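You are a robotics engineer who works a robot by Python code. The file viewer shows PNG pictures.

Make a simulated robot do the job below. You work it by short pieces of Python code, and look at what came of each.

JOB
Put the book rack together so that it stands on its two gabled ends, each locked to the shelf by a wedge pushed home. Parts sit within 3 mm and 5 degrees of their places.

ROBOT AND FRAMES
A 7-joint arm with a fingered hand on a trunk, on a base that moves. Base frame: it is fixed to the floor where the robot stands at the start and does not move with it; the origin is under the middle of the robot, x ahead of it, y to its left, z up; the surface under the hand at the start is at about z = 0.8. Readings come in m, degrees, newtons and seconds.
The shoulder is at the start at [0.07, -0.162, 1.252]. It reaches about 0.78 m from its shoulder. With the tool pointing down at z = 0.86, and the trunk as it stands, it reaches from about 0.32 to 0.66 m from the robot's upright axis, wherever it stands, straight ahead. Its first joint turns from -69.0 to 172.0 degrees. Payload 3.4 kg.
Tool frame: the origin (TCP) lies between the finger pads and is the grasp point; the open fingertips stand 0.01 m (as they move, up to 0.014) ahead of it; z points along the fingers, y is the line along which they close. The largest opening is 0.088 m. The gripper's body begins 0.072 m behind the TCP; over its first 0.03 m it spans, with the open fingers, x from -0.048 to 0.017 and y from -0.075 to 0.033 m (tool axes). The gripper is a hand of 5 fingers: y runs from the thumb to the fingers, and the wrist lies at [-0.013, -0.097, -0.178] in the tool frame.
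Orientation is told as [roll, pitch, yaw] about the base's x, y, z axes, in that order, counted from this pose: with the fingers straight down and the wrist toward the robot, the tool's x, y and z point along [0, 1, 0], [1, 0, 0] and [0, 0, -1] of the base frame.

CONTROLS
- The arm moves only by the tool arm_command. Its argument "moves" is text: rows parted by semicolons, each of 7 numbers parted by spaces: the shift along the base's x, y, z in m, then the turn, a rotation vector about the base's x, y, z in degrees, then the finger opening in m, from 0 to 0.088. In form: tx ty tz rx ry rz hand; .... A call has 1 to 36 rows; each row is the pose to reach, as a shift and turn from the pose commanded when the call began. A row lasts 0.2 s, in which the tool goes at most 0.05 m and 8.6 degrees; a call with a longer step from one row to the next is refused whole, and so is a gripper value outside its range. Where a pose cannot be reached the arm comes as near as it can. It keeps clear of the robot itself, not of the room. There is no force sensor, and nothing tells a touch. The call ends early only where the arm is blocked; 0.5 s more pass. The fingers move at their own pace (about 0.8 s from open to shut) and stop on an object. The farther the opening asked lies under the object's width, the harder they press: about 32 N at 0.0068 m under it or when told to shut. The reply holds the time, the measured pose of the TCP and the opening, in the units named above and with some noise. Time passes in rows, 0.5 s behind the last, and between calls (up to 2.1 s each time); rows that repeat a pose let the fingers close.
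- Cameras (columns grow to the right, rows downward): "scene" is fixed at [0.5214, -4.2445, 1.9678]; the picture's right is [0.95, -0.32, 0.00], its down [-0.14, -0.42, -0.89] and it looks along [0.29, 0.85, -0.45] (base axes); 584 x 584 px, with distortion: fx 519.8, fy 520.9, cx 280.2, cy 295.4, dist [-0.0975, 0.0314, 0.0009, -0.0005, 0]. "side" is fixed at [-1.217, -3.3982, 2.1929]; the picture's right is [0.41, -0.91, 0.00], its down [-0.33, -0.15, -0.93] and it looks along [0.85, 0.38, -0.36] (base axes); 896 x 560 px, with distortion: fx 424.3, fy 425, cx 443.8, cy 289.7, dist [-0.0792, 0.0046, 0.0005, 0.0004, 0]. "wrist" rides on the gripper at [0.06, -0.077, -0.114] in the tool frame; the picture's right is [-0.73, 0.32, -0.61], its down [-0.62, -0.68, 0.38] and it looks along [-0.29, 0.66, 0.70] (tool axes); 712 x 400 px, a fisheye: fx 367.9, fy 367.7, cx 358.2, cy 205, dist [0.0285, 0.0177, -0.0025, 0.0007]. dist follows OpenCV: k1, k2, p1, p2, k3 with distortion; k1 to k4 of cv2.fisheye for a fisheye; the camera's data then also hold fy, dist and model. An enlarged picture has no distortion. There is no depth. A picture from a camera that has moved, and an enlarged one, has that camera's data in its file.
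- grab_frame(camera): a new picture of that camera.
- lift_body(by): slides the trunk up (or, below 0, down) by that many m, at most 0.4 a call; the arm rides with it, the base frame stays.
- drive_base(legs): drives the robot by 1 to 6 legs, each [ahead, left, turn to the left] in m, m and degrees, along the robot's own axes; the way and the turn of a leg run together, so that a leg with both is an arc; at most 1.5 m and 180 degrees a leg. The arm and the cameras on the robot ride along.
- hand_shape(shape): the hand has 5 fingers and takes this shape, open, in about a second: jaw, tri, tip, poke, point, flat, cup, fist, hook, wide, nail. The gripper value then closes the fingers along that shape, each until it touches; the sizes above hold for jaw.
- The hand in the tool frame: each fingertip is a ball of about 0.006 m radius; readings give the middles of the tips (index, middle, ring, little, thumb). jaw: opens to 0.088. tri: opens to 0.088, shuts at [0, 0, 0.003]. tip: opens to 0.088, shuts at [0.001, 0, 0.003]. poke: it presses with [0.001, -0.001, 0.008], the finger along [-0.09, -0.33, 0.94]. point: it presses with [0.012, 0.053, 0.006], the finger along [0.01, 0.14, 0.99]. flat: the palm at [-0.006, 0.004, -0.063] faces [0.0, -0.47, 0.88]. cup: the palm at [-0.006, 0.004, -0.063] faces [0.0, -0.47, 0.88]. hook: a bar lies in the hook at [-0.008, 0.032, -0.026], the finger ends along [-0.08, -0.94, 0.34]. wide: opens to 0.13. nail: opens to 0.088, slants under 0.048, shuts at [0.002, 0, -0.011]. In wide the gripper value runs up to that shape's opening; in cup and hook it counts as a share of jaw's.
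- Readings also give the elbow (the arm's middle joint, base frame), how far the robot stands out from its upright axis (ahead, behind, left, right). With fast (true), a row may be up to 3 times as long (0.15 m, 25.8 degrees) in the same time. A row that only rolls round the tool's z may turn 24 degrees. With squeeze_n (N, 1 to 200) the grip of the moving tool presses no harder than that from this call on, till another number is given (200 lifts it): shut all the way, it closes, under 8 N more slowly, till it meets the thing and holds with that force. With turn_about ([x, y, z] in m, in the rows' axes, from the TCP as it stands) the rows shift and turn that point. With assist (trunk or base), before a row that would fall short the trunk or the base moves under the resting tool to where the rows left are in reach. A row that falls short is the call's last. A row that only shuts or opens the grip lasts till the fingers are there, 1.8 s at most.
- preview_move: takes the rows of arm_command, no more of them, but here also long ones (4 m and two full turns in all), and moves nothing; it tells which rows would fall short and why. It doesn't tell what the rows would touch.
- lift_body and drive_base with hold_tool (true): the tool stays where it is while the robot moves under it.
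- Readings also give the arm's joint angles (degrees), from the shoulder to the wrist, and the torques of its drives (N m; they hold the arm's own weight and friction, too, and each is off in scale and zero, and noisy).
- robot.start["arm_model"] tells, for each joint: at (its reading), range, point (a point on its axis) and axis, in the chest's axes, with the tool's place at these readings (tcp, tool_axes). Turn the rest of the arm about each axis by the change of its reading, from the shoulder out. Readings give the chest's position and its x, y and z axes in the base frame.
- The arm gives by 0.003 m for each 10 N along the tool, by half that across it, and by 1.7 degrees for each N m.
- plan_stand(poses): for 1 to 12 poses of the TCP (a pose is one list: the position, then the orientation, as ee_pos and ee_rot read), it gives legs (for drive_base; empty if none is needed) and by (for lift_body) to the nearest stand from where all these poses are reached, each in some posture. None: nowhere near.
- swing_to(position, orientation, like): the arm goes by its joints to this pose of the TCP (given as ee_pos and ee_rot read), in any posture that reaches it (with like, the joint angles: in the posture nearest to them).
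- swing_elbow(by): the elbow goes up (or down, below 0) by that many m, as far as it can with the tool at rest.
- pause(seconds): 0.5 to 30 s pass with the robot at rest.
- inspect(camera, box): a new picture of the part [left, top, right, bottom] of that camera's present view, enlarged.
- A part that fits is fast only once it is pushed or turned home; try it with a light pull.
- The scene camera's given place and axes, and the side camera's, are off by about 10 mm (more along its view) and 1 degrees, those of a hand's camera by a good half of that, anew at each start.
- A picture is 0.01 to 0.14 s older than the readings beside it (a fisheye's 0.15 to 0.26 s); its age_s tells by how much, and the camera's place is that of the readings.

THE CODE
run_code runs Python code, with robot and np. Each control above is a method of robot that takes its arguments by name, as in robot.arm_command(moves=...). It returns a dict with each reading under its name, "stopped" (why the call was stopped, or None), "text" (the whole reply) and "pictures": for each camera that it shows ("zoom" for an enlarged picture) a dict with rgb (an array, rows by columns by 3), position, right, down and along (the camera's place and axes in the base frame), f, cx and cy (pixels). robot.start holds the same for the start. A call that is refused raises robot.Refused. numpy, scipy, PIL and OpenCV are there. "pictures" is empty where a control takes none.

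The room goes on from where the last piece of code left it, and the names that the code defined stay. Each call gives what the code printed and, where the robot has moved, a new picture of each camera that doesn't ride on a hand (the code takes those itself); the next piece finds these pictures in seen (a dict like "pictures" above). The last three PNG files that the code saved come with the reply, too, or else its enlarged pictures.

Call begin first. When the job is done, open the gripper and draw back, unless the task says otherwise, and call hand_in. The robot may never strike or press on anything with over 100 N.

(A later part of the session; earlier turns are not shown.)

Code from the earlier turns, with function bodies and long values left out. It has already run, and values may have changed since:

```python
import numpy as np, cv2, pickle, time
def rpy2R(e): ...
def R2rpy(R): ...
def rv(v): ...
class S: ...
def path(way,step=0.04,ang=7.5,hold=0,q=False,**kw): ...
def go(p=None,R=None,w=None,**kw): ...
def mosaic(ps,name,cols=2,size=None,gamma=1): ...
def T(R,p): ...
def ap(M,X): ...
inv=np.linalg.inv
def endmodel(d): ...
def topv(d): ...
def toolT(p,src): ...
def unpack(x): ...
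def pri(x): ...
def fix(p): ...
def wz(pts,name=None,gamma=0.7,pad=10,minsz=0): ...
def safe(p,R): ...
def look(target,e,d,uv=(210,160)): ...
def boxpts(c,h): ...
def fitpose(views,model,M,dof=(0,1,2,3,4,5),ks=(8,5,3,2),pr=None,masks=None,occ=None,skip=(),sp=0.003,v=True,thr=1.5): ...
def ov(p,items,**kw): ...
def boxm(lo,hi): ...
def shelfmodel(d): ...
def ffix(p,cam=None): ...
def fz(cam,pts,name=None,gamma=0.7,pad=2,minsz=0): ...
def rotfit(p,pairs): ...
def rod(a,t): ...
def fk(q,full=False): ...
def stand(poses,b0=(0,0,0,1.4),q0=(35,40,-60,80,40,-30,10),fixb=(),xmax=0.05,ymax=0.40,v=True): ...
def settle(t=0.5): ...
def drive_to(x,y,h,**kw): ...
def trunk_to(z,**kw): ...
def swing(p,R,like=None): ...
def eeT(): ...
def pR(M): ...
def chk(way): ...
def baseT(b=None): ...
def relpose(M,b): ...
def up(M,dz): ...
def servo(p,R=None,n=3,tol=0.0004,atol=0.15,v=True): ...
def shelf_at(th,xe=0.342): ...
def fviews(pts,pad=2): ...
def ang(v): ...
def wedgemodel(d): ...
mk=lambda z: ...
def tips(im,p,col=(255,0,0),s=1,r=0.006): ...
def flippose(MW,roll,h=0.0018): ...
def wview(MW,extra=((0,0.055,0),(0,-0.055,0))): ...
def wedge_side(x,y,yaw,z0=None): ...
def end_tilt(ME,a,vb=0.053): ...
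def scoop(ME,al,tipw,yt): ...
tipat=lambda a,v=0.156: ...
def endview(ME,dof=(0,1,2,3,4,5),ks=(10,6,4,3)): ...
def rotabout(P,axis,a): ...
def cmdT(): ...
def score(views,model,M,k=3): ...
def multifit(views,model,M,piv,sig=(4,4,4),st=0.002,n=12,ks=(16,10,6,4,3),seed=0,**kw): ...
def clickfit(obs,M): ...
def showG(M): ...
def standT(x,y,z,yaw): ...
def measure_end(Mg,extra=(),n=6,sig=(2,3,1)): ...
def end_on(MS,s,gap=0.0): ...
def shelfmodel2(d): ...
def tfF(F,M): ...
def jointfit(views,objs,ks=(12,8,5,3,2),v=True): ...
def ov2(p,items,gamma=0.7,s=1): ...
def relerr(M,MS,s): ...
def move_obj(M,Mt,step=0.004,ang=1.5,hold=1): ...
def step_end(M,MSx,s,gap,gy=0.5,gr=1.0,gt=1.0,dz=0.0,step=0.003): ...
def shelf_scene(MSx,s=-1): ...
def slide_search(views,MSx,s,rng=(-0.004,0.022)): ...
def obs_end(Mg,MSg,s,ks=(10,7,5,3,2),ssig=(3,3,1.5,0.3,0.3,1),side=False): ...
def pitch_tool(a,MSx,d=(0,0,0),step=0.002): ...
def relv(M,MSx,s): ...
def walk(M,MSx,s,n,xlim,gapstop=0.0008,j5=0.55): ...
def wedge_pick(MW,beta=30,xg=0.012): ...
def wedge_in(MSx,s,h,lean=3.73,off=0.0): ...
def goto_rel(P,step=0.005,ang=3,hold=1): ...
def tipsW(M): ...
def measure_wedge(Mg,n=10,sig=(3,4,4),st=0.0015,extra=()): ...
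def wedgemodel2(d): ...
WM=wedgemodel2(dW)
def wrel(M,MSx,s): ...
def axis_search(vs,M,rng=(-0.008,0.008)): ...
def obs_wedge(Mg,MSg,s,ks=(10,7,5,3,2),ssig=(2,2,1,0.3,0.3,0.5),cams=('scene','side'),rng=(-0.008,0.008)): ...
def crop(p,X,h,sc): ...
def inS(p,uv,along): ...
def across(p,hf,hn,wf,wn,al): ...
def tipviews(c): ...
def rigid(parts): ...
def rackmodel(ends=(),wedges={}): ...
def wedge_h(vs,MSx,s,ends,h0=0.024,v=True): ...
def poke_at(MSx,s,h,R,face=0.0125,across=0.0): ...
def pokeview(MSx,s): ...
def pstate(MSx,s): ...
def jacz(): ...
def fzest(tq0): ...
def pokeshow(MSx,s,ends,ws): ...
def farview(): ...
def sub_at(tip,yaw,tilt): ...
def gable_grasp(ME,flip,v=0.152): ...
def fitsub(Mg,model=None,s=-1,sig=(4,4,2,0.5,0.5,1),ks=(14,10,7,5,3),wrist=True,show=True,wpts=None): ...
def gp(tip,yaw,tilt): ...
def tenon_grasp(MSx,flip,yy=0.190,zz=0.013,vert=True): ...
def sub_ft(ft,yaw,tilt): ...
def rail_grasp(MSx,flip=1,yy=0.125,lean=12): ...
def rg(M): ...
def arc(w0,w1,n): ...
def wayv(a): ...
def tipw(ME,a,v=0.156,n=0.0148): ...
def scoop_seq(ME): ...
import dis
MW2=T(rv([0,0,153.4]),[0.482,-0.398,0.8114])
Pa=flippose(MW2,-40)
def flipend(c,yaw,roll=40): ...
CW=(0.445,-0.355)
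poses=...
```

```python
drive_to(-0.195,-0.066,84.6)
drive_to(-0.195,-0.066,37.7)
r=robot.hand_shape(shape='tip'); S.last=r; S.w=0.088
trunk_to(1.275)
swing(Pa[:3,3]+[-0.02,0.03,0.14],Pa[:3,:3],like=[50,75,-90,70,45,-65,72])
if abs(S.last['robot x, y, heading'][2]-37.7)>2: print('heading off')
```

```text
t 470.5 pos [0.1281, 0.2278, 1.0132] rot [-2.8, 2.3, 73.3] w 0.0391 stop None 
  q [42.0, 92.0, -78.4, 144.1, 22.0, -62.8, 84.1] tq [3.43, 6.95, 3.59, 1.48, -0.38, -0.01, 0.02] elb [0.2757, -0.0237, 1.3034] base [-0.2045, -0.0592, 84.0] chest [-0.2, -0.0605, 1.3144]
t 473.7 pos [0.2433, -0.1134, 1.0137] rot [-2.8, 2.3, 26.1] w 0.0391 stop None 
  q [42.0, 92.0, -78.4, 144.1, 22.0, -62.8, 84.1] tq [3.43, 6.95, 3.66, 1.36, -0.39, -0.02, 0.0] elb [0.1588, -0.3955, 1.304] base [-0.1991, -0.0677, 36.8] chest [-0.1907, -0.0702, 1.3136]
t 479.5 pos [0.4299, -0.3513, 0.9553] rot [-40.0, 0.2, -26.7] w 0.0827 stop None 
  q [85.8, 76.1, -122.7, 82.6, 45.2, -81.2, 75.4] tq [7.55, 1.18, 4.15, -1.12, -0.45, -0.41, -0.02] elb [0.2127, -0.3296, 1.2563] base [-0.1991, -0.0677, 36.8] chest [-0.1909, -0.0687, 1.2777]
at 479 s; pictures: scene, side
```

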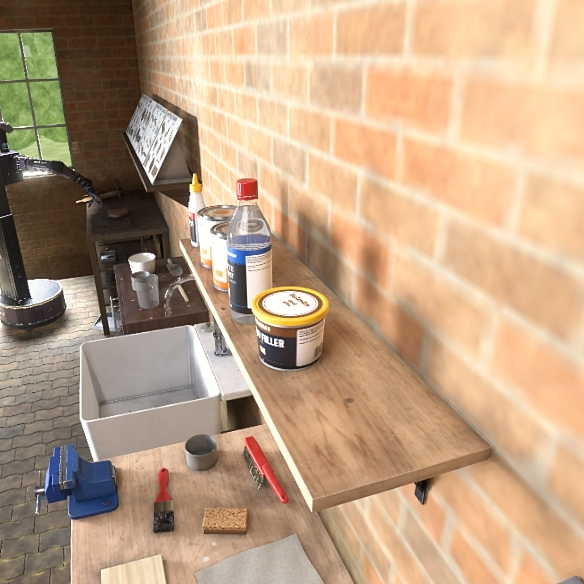

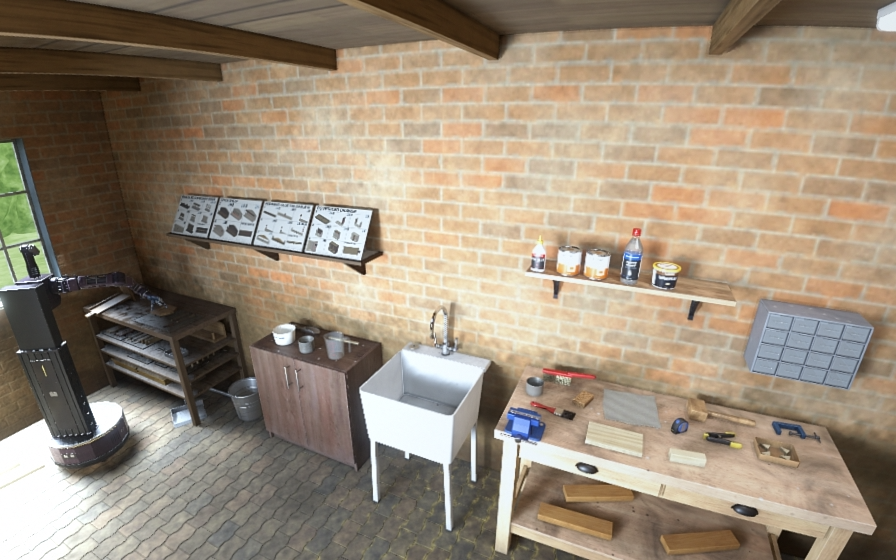

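```python
if chk([pR(up(Pa,0.04)),pR(Pa)]):
    go(*pR(up(Pa,0.04)),step=0.02,hold=1)
z=wz(ap(MW2,boxpts((0.038,0,0),(0.055,0.025,0.012))),pad=4)
a=fz('scene',ap(MW2,boxpts((0.038,0,0.02),(0.09,0.05,0.04))))
M=multifit([z],WM,MW2,(0.038,0,0),sig=(0,0,3),st=0.002,n=8,ks=(24,16,10,6,4,3),sp=0.001,thr=0.8,dof=(0,1,2,5))
print(M[:3,3],ang(M[:3,0]))
mosaic([ov2(z,[(M,WM)]),ov2(a,[(M,WM)])],'m',cols=2,size=900)
```

```text
every row is in reach
t 481.0 pos [0.4487, -0.38, 0.8554] rot [-40.3, 0.0, -26.8] w 0.0827 stop None 
  q [64.7, 61.6, -122.1, 54.0, 52.6, -60.4, 78.0] tq [8.03, 5.58, 2.13, -2.32, -0.48, -0.42, 0.02] elb [0.2326, -0.2758, 1.1922] base [-0.1991, -0.0677, 36.8] chest [-0.1904, -0.0685, 1.2777]
  err mm [-1.0283  0.258   0.5147] deg [-0.268   0.1348 -0.2   ]
score 53
[ 0.4814 -0.3986  0.8068] 153.44347436295453
at 481 s; pictures: scene, side, m.png
```

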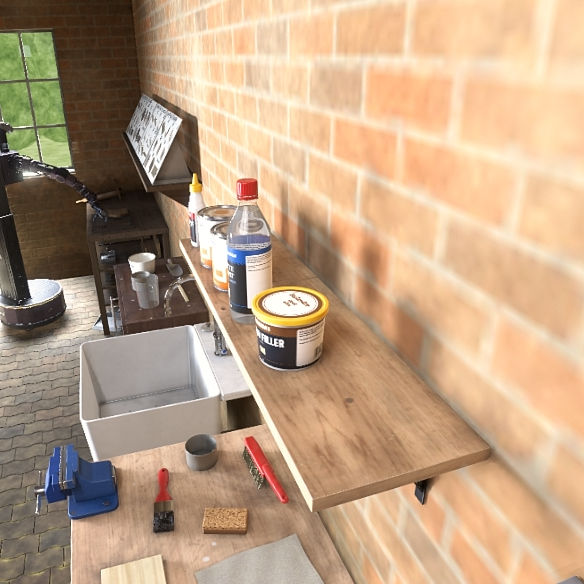

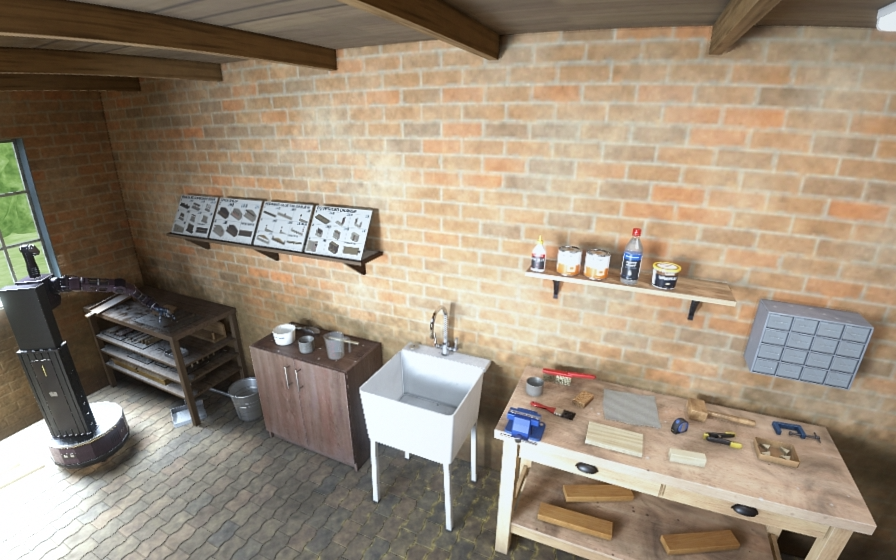

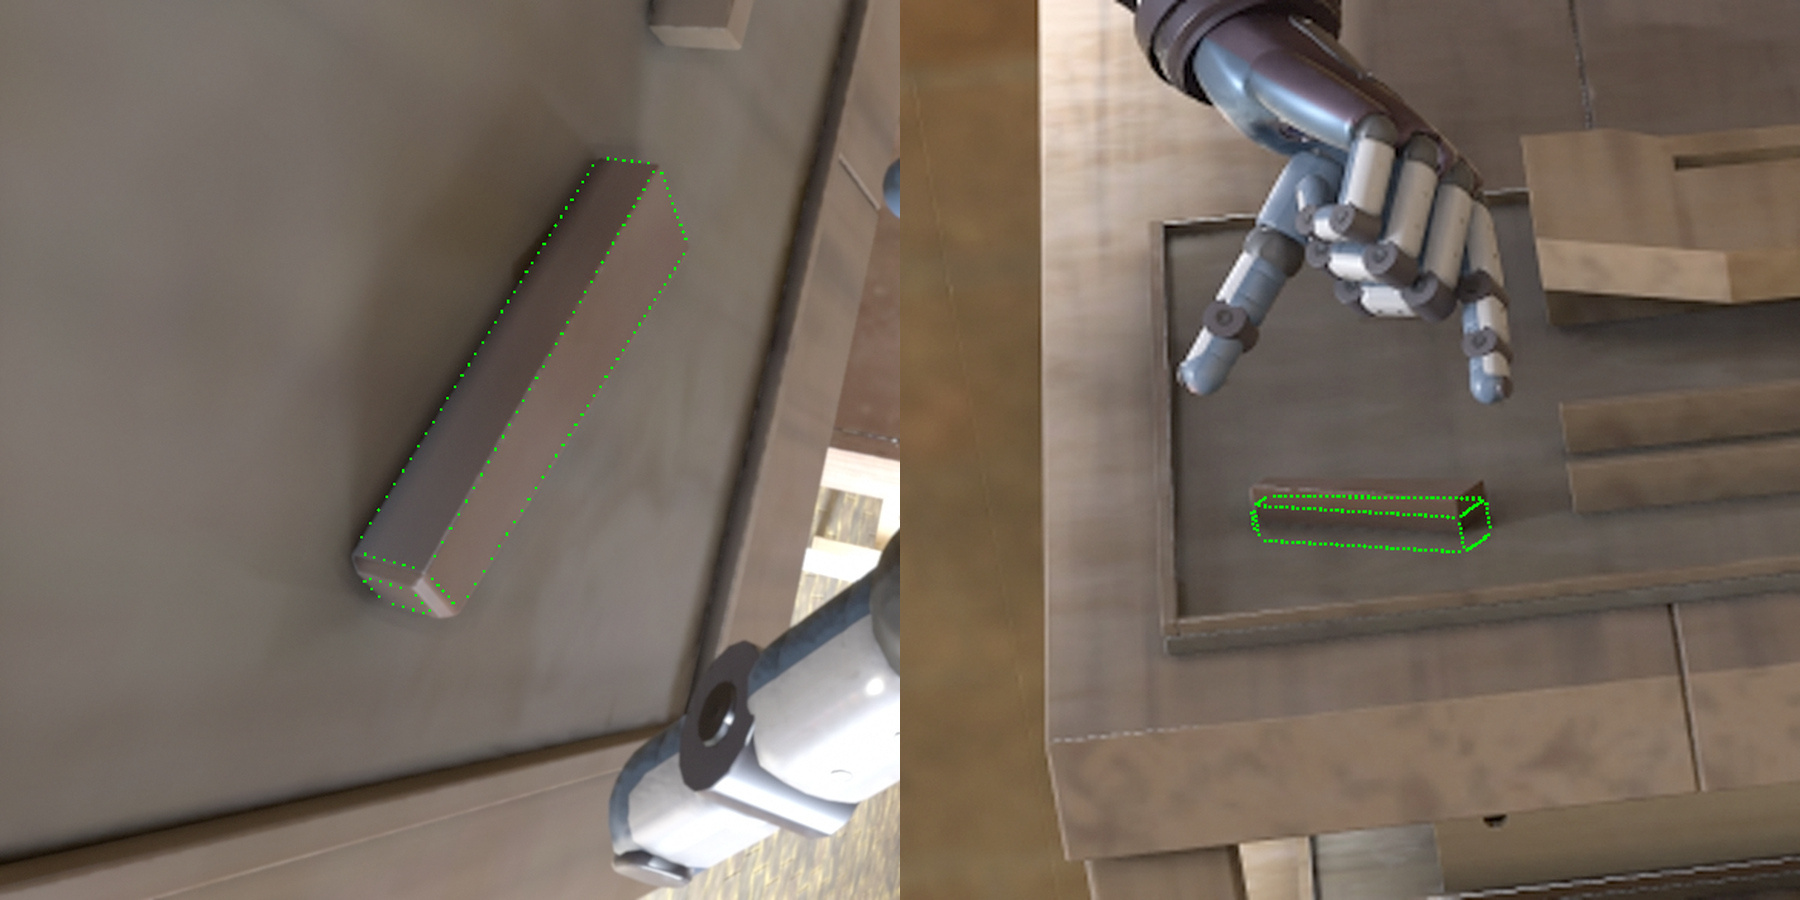

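```python
MW2=M
goto_rel(up(flippose(MW2,-40),0.012),step=0.008)
def wobs(Mg,dof=(0,1,2,5),sig=(0,0,2)):
    z=wz(np.r_[ap(Mg,boxpts((0.038,0,0),(0.045,0.016,0.012))),ap(eeT(),np.array(S.last['fingertips'])[[0,4]])],pad=14)
    a=fz('scene',ap(Mg,boxpts((0.038,0,0.012),(0.065,0.03,0.03)))); b=fz('side',ap(Mg,boxpts((0.038,0,0.012),(0.065,0.04,0.03))))
    M=multifit([z],WM,Mg,(0.038,0,0),sig=sig,st=0.0012,n=6,ks=(16,10,6,4,3),sp=0.001,thr=0.8,dof=dof)
    print(M[:3,3],ang(M[:3,0])); tipsW(M); ims=[]
    for v in (z,a,b):
        im=ov2(v,[(M,WM)]); tips(im,v); ims.append(im)
    mosaic(ims,'m',cols=3,size=650); return M
MW2=wobs(MW2)
```

```text
score 21
[ 0.4847 -0.4029  0.8011] 158.95628211841915
tips in wedge frame [[-8.2, -2.3, 17.5], [91.0, -11.7, 18.5]]
at 483 s; pictures: scene, side, m.png
```

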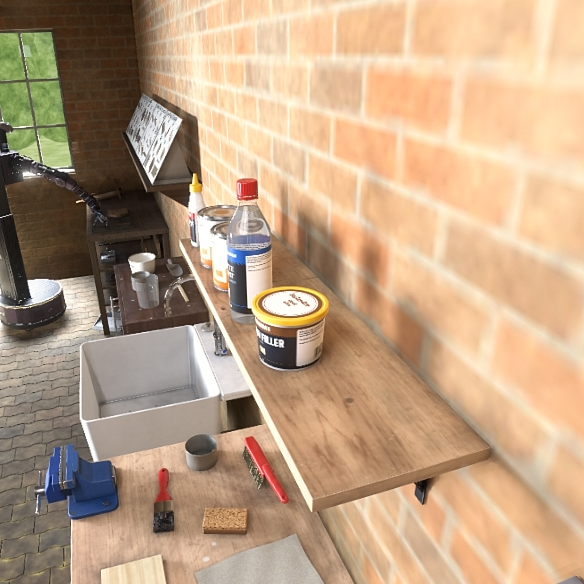

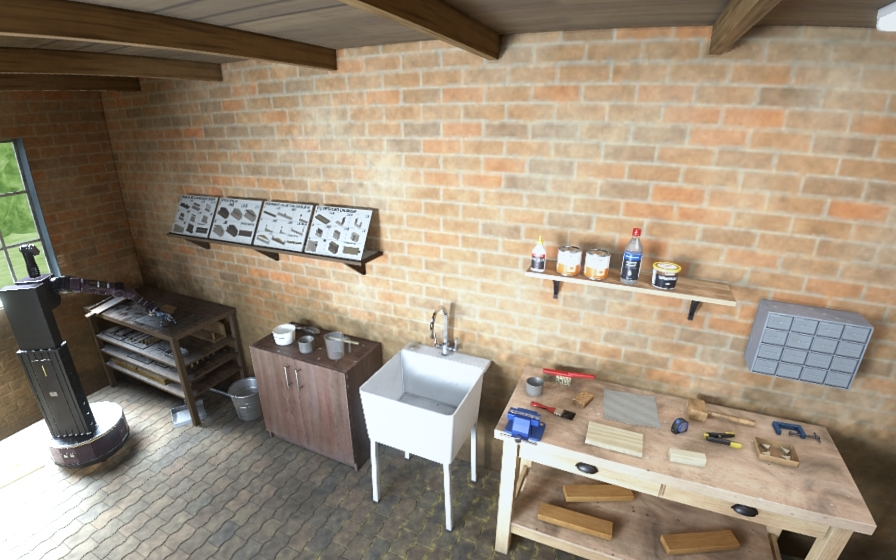

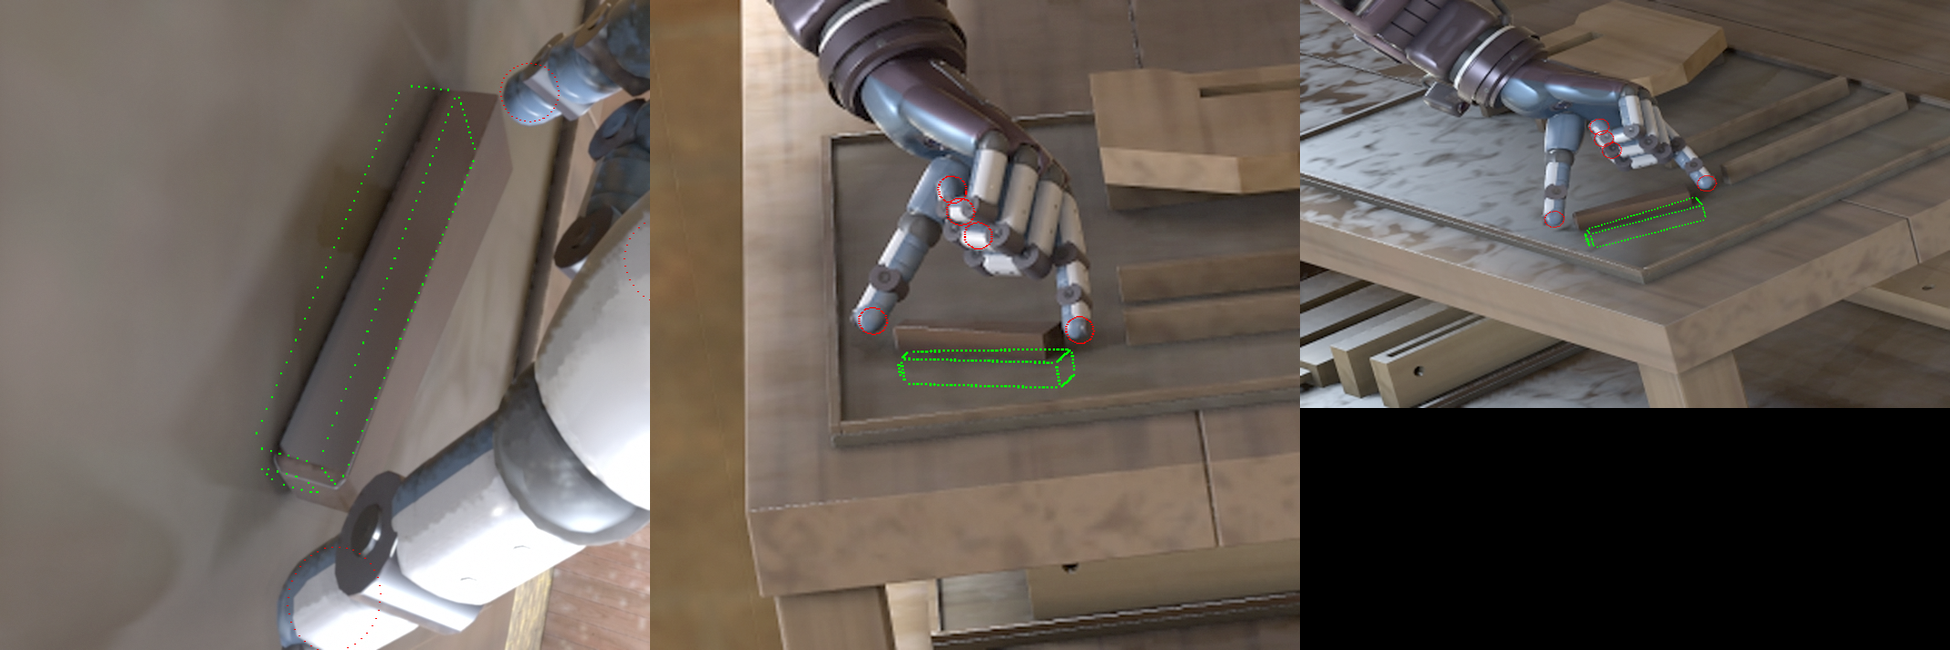

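```python
def wobs(Mg,dof=(0,1,5),sig=(0,0,2),n=8,st=0.0015):
    z=wz(np.r_[ap(Mg,boxpts((0.038,0,0),(0.045,0.016,0.012))),ap(eeT(),np.array(S.last['fingertips'])[[0,4]])],pad=14)
    a=fz('scene',ap(Mg,boxpts((0.038,0,0.012),(0.065,0.03,0.03)))); b=fz('side',ap(Mg,boxpts((0.038,0,0.012),(0.065,0.04,0.03))))
    best=None; rng=np.random.default_rng(0)
    for i in range(n):
        M1=Mg.copy()
        if i: M1[:2,3]+=rng.normal(size=2)*st
        M1=fitpose([z,a,b],WM,M1,dof=dof,ks=(12,8,6,4,3),sp=0.001,thr=0.8,v=False); sc=score([z],WM,M1)+0.3*score([a,b],WM,M1)
        if best is None or sc>best[0]: best=(sc,M1)
    M=best[1]; print('score',best[0],M[:3,3],ang(M[:3,0])); tipsW(M); ims=[]
    for v in (z,a,b):
        im=ov2(v,[(M,WM)]); tips(im,v); ims.append(im)
    mosaic(ims,'m',cols=3,size=650); return M
MW2=wobs(T(rv([0,0,153.4]),[0.4800,-0.394,0.8114]))
```

```text
score 69.48078302793138 [ 0.4822 -0.3976  0.8114] 153.46253740102676
tips in wedge frame [[-12.6, 0.5, 7.2], [87.0, 0.6, 8.2]]
at 483 s; pictures: m.png
```

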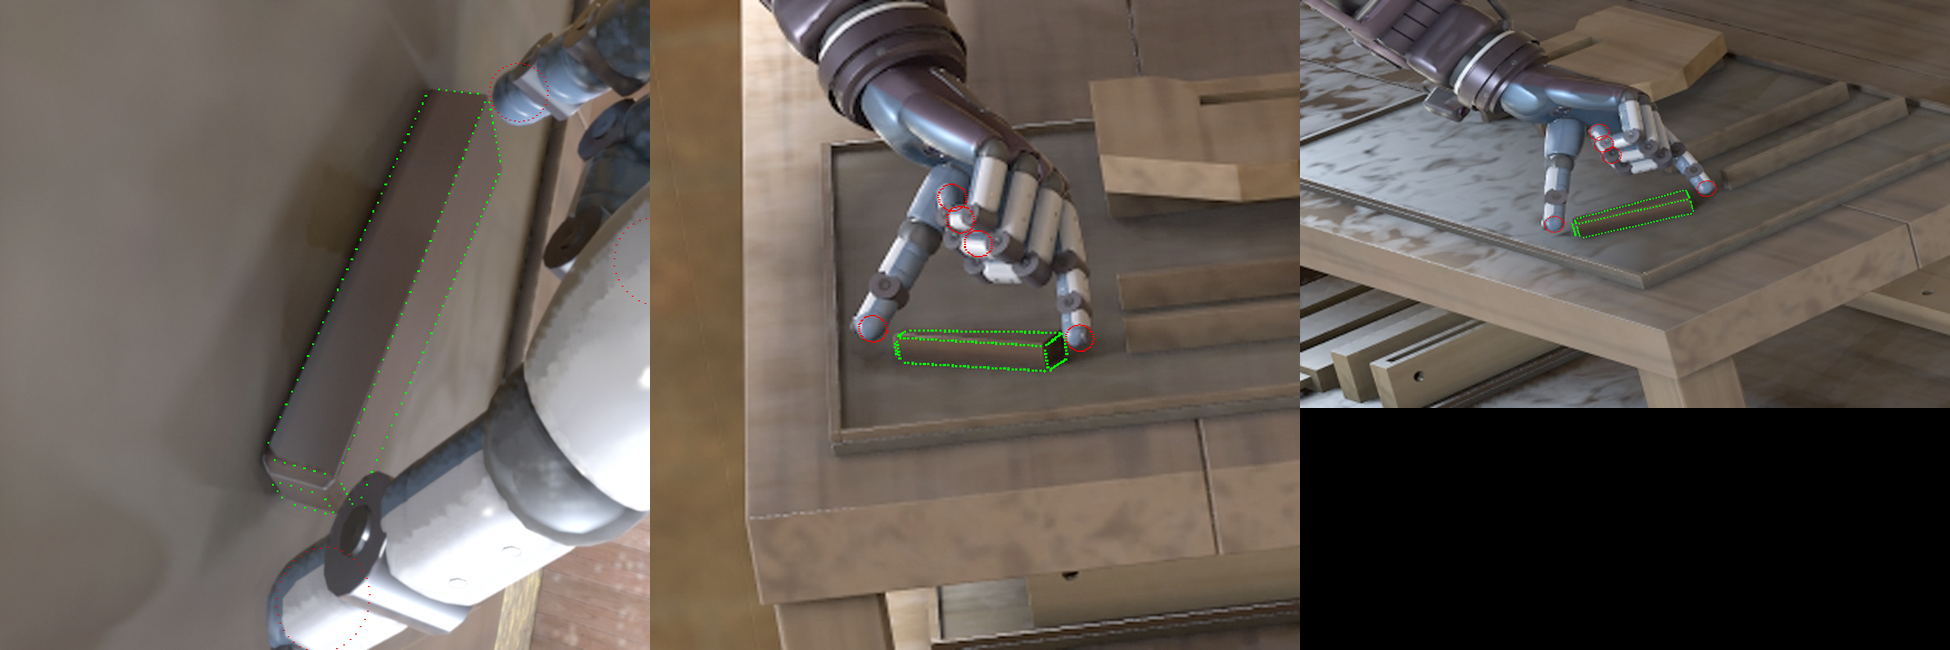

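```python
go(S.p+MW2[:3,0]*0.001+[0,0,-0.0058]-MW2[:3,1]*0.0003,step=0.002,hold=1)
MW2=wobs(MW2,n=3,st=0.0008)
```

```text
t 483.6 pos [0.4493, -0.3796, 0.8136] rot [-39.7, 0.1, -26.3] w 0.0827 stop None 
  q [55.6, 54.6, -119.8, 41.1, 56.5, -53.5, 76.7] tq [7.66, 6.16, 1.44, -2.99, -0.38, -0.4, 0.02] elb [0.2298, -0.2519, 1.1531] base [-0.1991, -0.0677, 36.8] chest [-0.1908, -0.0685, 1.2777]
  err mm [-0.1141  0.8193 -2.3762] deg [0.0448 0.0906 0.0565]
score 58.20975057454791 [ 0.4818 -0.3955  0.8114] 153.01718617277112
tips in wedge frame [[-13.0, 1.1, 0.5], [86.6, 2.0, 1.5]]
at 484 s; pictures: scene, side, m.png
```

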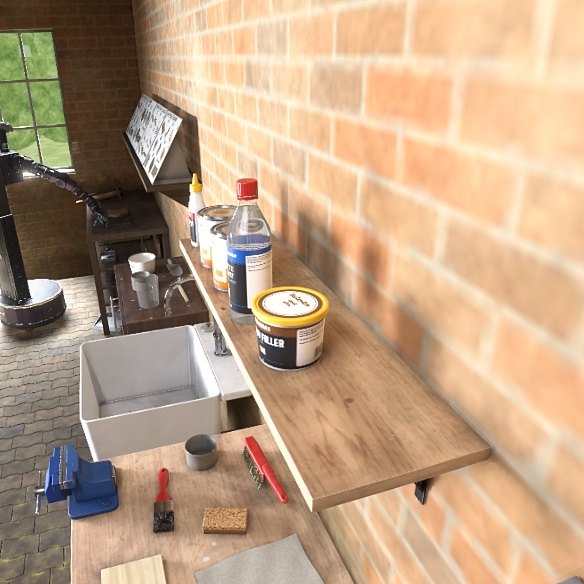

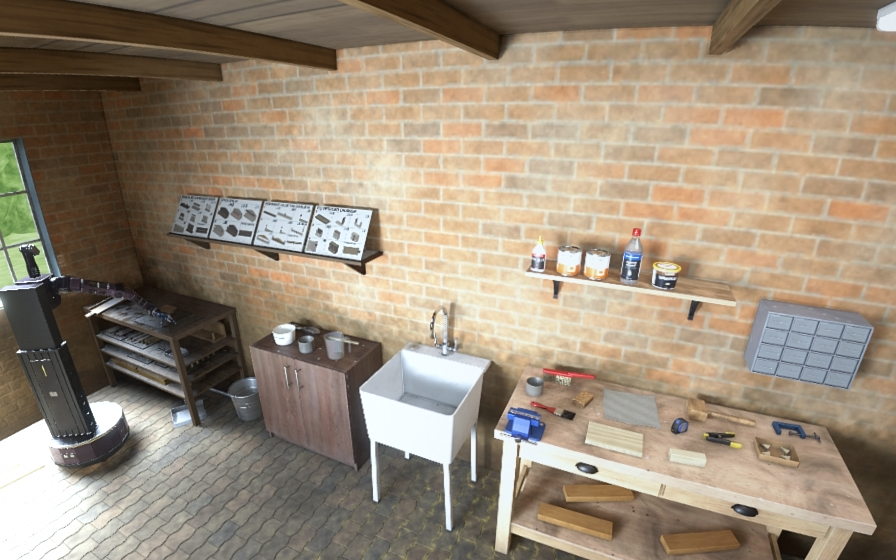

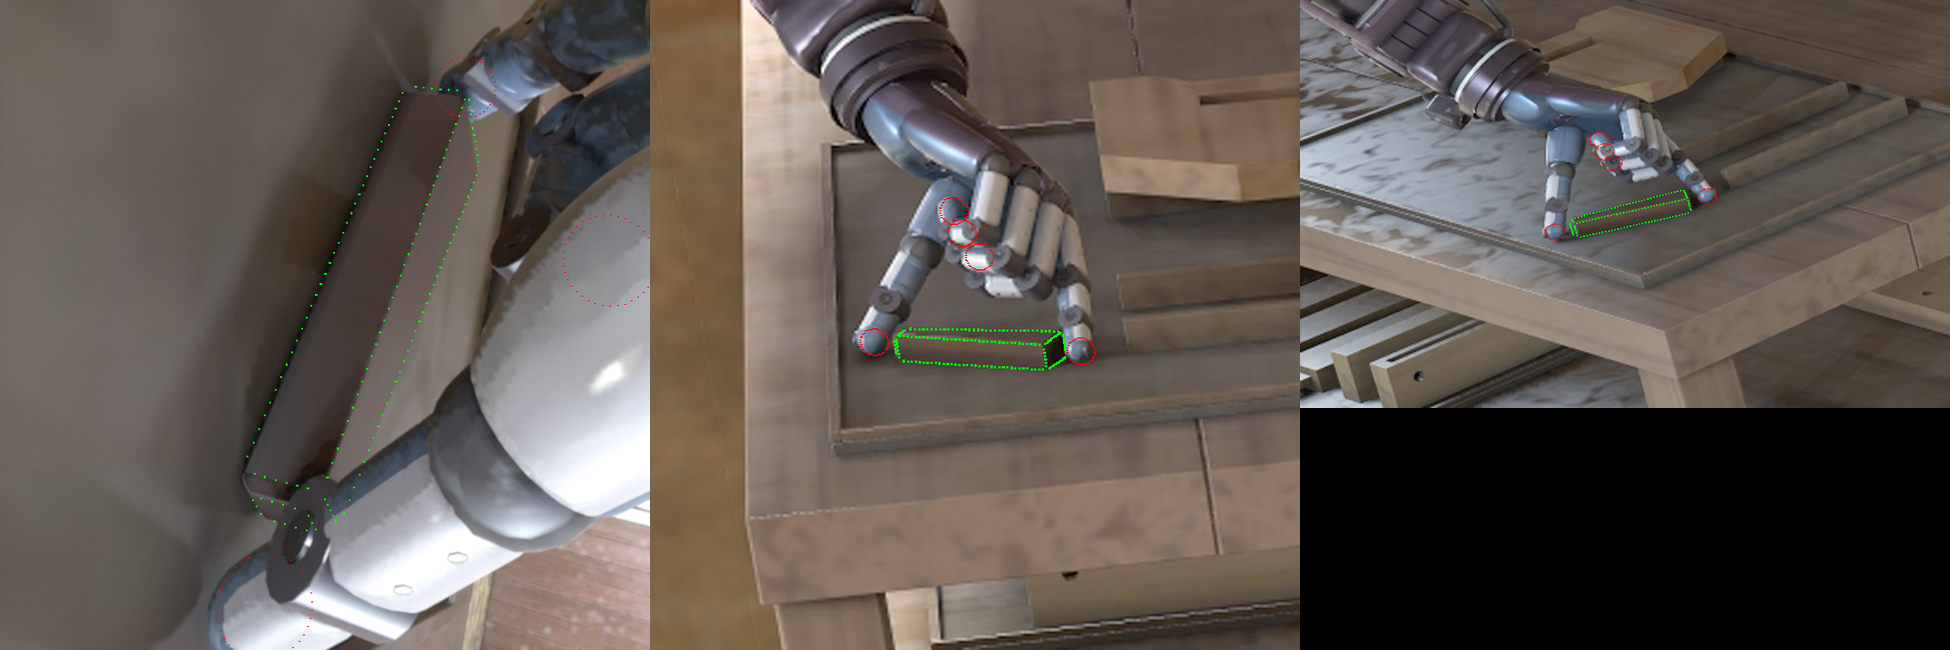

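```python
go(S.p-MW2[:3,1]*0.0012+MW2[:3,0]*0.0012+[0,0,0.0005],step=0.002,hold=1,q=True)
go(w=0.06,hold=4,squeeze_n=5); tipsW(MW2)
GF=inv(eeT())@MW2
go(S.p+[0,0,0.014],step=0.004,hold=1)
M=wobs(eeT()@GF,dof=(0,1,2,3,4,5),n=3,st=0.0008); print(np.round(M[:3,:3],2))
```

```text
t 485.7 pos [0.4494, -0.3777, 0.8165] rot [-39.6, 0.0, -26.3] w 0.0686 stop None 
  q [56.1, 54.9, -119.9, 42.0, 56.0, -54.1, 77.2] tq [8.29, 6.65, 1.48, -2.88, -0.34, -0.45, 0.02] elb [0.2308, -0.2496, 1.1564] base [-0.1991, -0.0677, 36.8] chest [-0.1907, -0.0685, 1.2777]
  err mm [0.5108 1.1054 0.0238] deg [ 0.0901 -0.0434  0.0565]
tips in wedge frame [[-4.3, 0.5, 2.8], [78.8, 0.7, 4.0]]
t 486.9 pos [0.448, -0.3789, 0.8294] rot [-39.6, 0.0, -26.2] w 0.0686 stop None 
  q [59.2, 58.1, -120.1, 47.9, 53.7, -56.6, 78.2] tq [8.19, 6.56, 1.93, -2.46, -0.33, -0.47, -0.05] elb [0.2269, -0.2657, 1.1684] base [-0.1991, -0.0677, 36.8] chest [-0.1908, -0.0687, 1.2777]
  err mm [-0.8892 -0.0946 -1.0762] deg [ 0.0901 -0.0433  0.1565]
score 82.73639009426549 [ 0.4802 -0.3956  0.8273] 152.73870498681183
tips in wedge frame [[-5.0, 1.2, -0.2], [78.1, 2.0, 0.5]]
[[-0.89 -0.46  0.01]
 [ 0.46 -0.89  0.01]
 [ 0.01  0.02  1.  ]]
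at 487 s; pictures: scene, side, m.png
```

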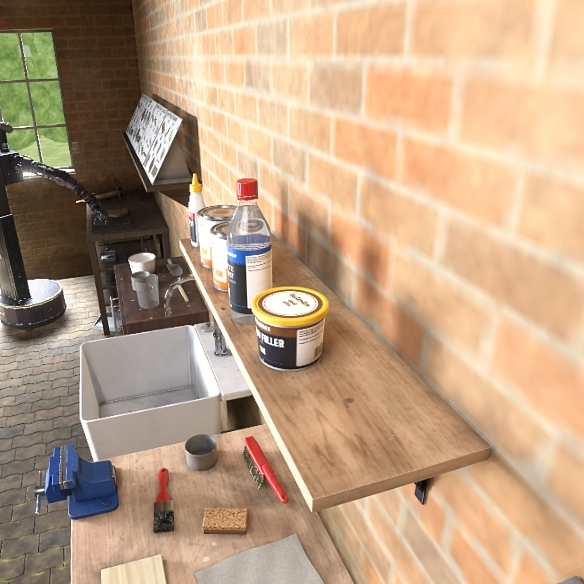

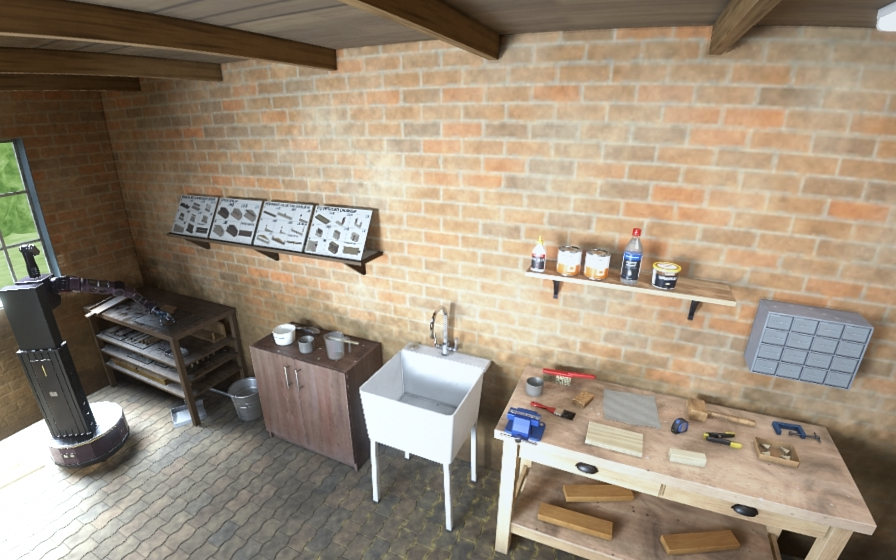

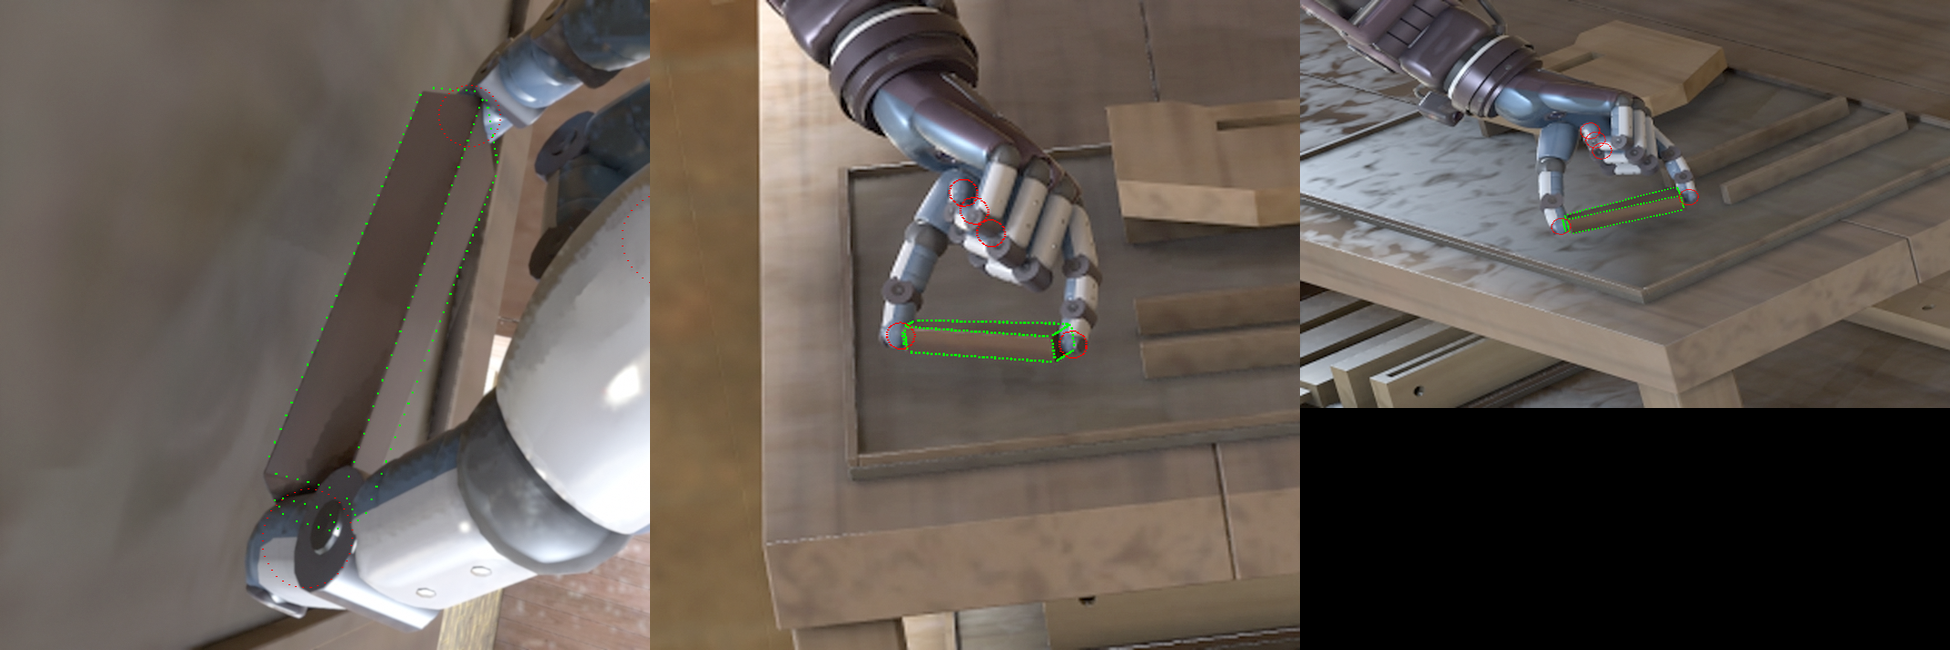

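```python
GF=inv(eeT())@M
Pe=flipend(CW,-26.6,38)
way=[(S.p+[0,0.005,0.02],None,None),(np.r_[CW,0.85],rpy2R([0,-1,-26.6]),None),(np.r_[CW,0.85],Pe[:3,:3],None),(np.r_[CW,0.832],None,None)]
if chk(way+[pR(Pe)]):
    path(way,step=0.01,ang=4,hold=1)
    M=wobs(eeT()@GF,dof=(0,1,2,3,4,5),n=3,st=0.0008); print(np.round(M[:3,:3],2)); print(ap(M,[[0,-0.0101,0.006],[0,-0.0101,-0.006],[0,0.0101,0.006],[0,0.0101,-0.006],[0.076,0.0053,0],[0.076,-0.0053,0]])[:,2])
    print(ap(eeT(),S.last['fingertips']))
```

```text
every row is in reach
t 493.7 pos [0.4445, -0.3546, 0.8321] rot [38.2, -2.1, -26.9] w 0.0686 stop None 
  q [-23.5, 62.3, -5.4, 57.2, 3.7, 7.5, 123.8] tq [1.24, 12.19, 4.12, 0.13, 0.09, 0.02, -0.05] elb [0.0994, -0.3913, 1.1298] base [-0.1991, -0.0677, 36.8] chest [-0.1909, -0.0689, 1.2736]
  err mm [-0.5  0.4  0.1] deg [ 0.1335 -0.1793 -0.2928]
score 66.4331186247641 [ 0.4789 -0.3689  0.8305] 153.12323083563584
tips in wedge frame [[-4.2, -0.1, 1.1], [78.9, -0.9, 2.3]]
[[-0.89 -0.07 -0.45]
 [ 0.45 -0.23 -0.86]
 [-0.04 -0.97  0.24]]
[0.8418 0.8389 0.8221 0.8193 0.8226 0.8329]
[[ 0.4822 -0.3717  0.8311]
 [ 0.426  -0.3841  0.8658]
 [ 0.4177 -0.3962  0.8615]
 [ 0.4124 -0.4062  0.8584]
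 [ 0.4077 -0.335   0.829 ]]
at 494 s; pictures: scene, side, m.png
```

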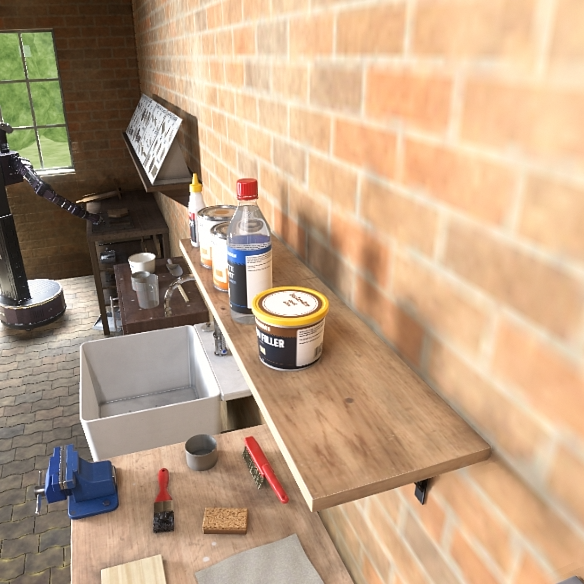

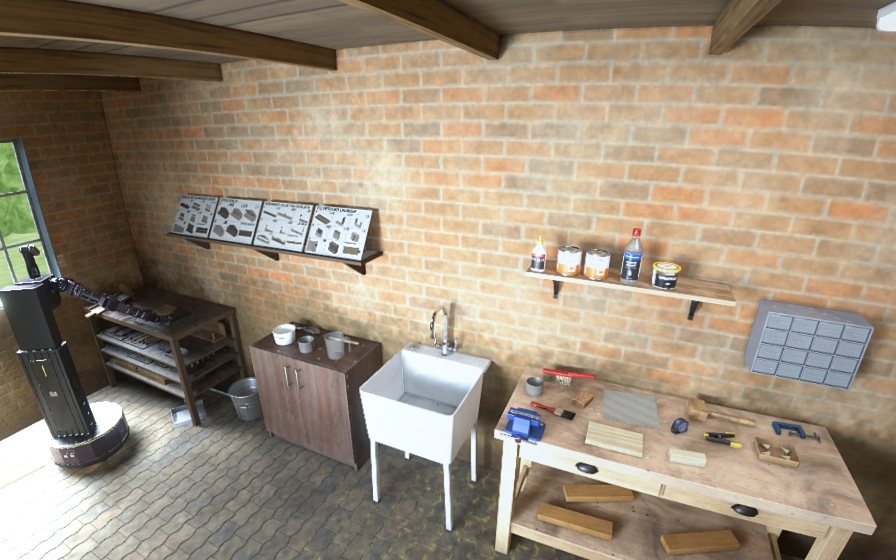

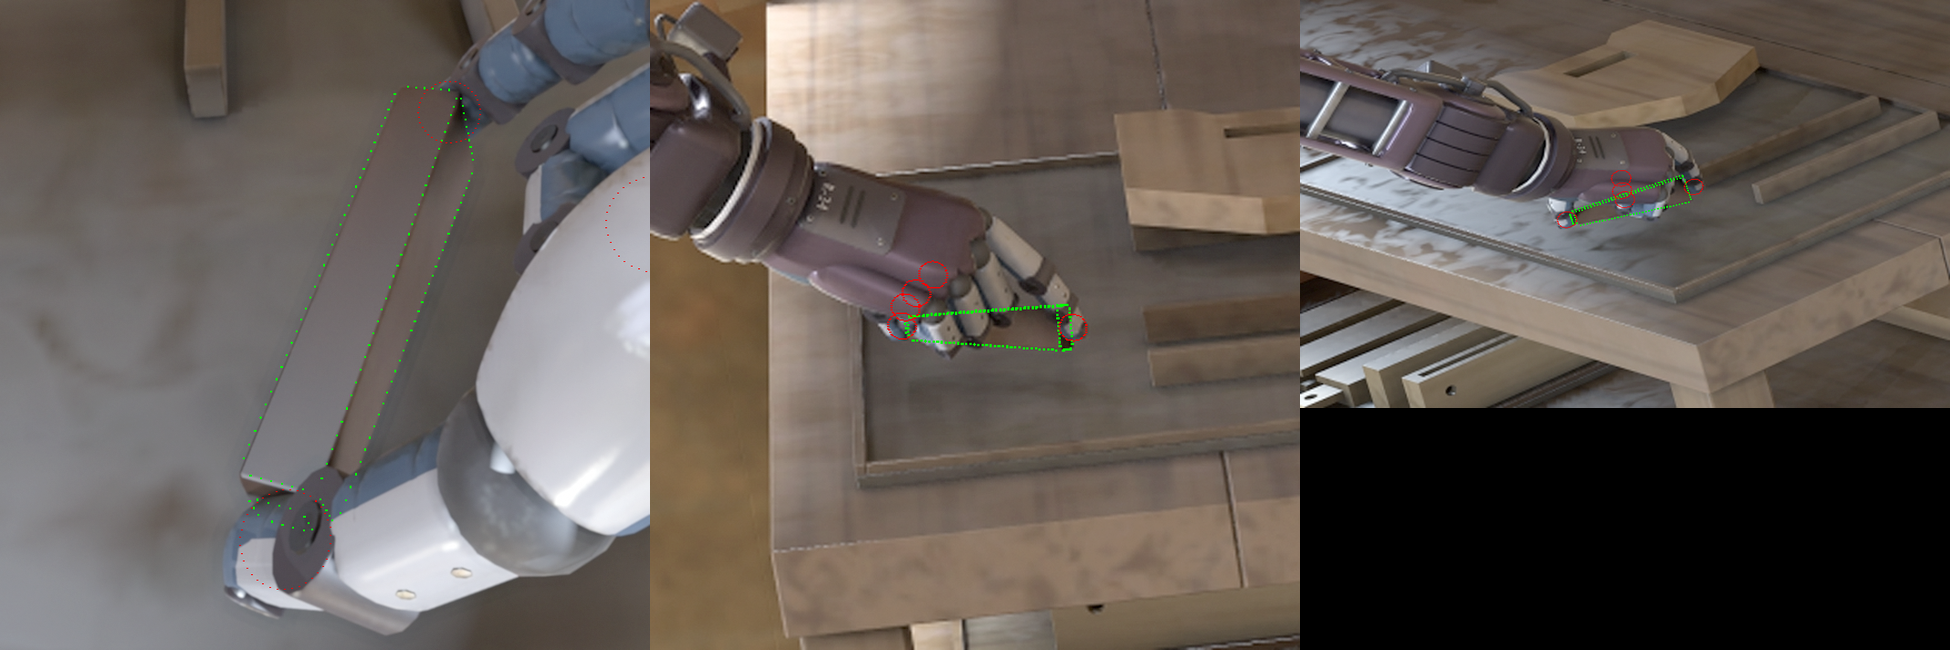

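```python
t0=np.array(S.last['joint torques'])
for dz in (0.006,0.004,0.003):
    go(S.p-[0,0,dz],step=0.002,q=True); print(S.last['ee_pos'],np.array(S.last['joint torques'])-t0,np.round(ap(eeT(),S.last['fingertips'])[:,2],4))
for w in (0.070,0.074,0.079,0.088): go(w=w,hold=1,q=True)
go(S.p+[0,0,0.03],step=0.006,hold=1)
Mg=wedge_side(0.4789,-0.3699,153.1)
MW2=wobs(Mg,n=8,st=0.002)
```

```text
[0.4444, -0.3539, 0.8246] [ 0.07 -0.06  0.22  0.33  0.    0.    0.  ] [0.8236 0.8583 0.8541 0.851  0.8215]
[0.4455, -0.3542, 0.821] [ 1.01 -0.01 -0.36 -0.31 -0.02  0.04  0.02] [0.82   0.8547 0.8505 0.8474 0.8179]
[0.4445, -0.3536, 0.8194] [ 1.15  0.09 -0.63 -0.42 -0.05  0.21  0.01] [0.8184 0.8531 0.8489 0.8458 0.8163]
t 502.0 pos [0.4437, -0.3543, 0.8481] rot [38.1, -2.1, -27.0] w 0.0832 stop None 
  q [-29.4, 64.4, -1.1, 62.4, 5.7, 4.9, 124.0] tq [1.24, 11.98, 4.54, 0.45, 0.1, 0.07, -0.03] elb [0.0912, -0.4029, 1.1457] base [-0.1991, -0.0677, 36.8] chest [-0.1911, -0.0689, 1.2736]
  err mm [-1.3  0.7 -0.9] deg [ 0.0441 -0.1343 -0.3964]
score 54.17935600131962 [ 0.4743 -0.3688  0.8155] 151.78088561421228
tips in wedge frame [[-17.7, 32.7, 0.3], [81.1, 35.2, -2.7]]
at 502 s; pictures: scene, side, m.png
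```

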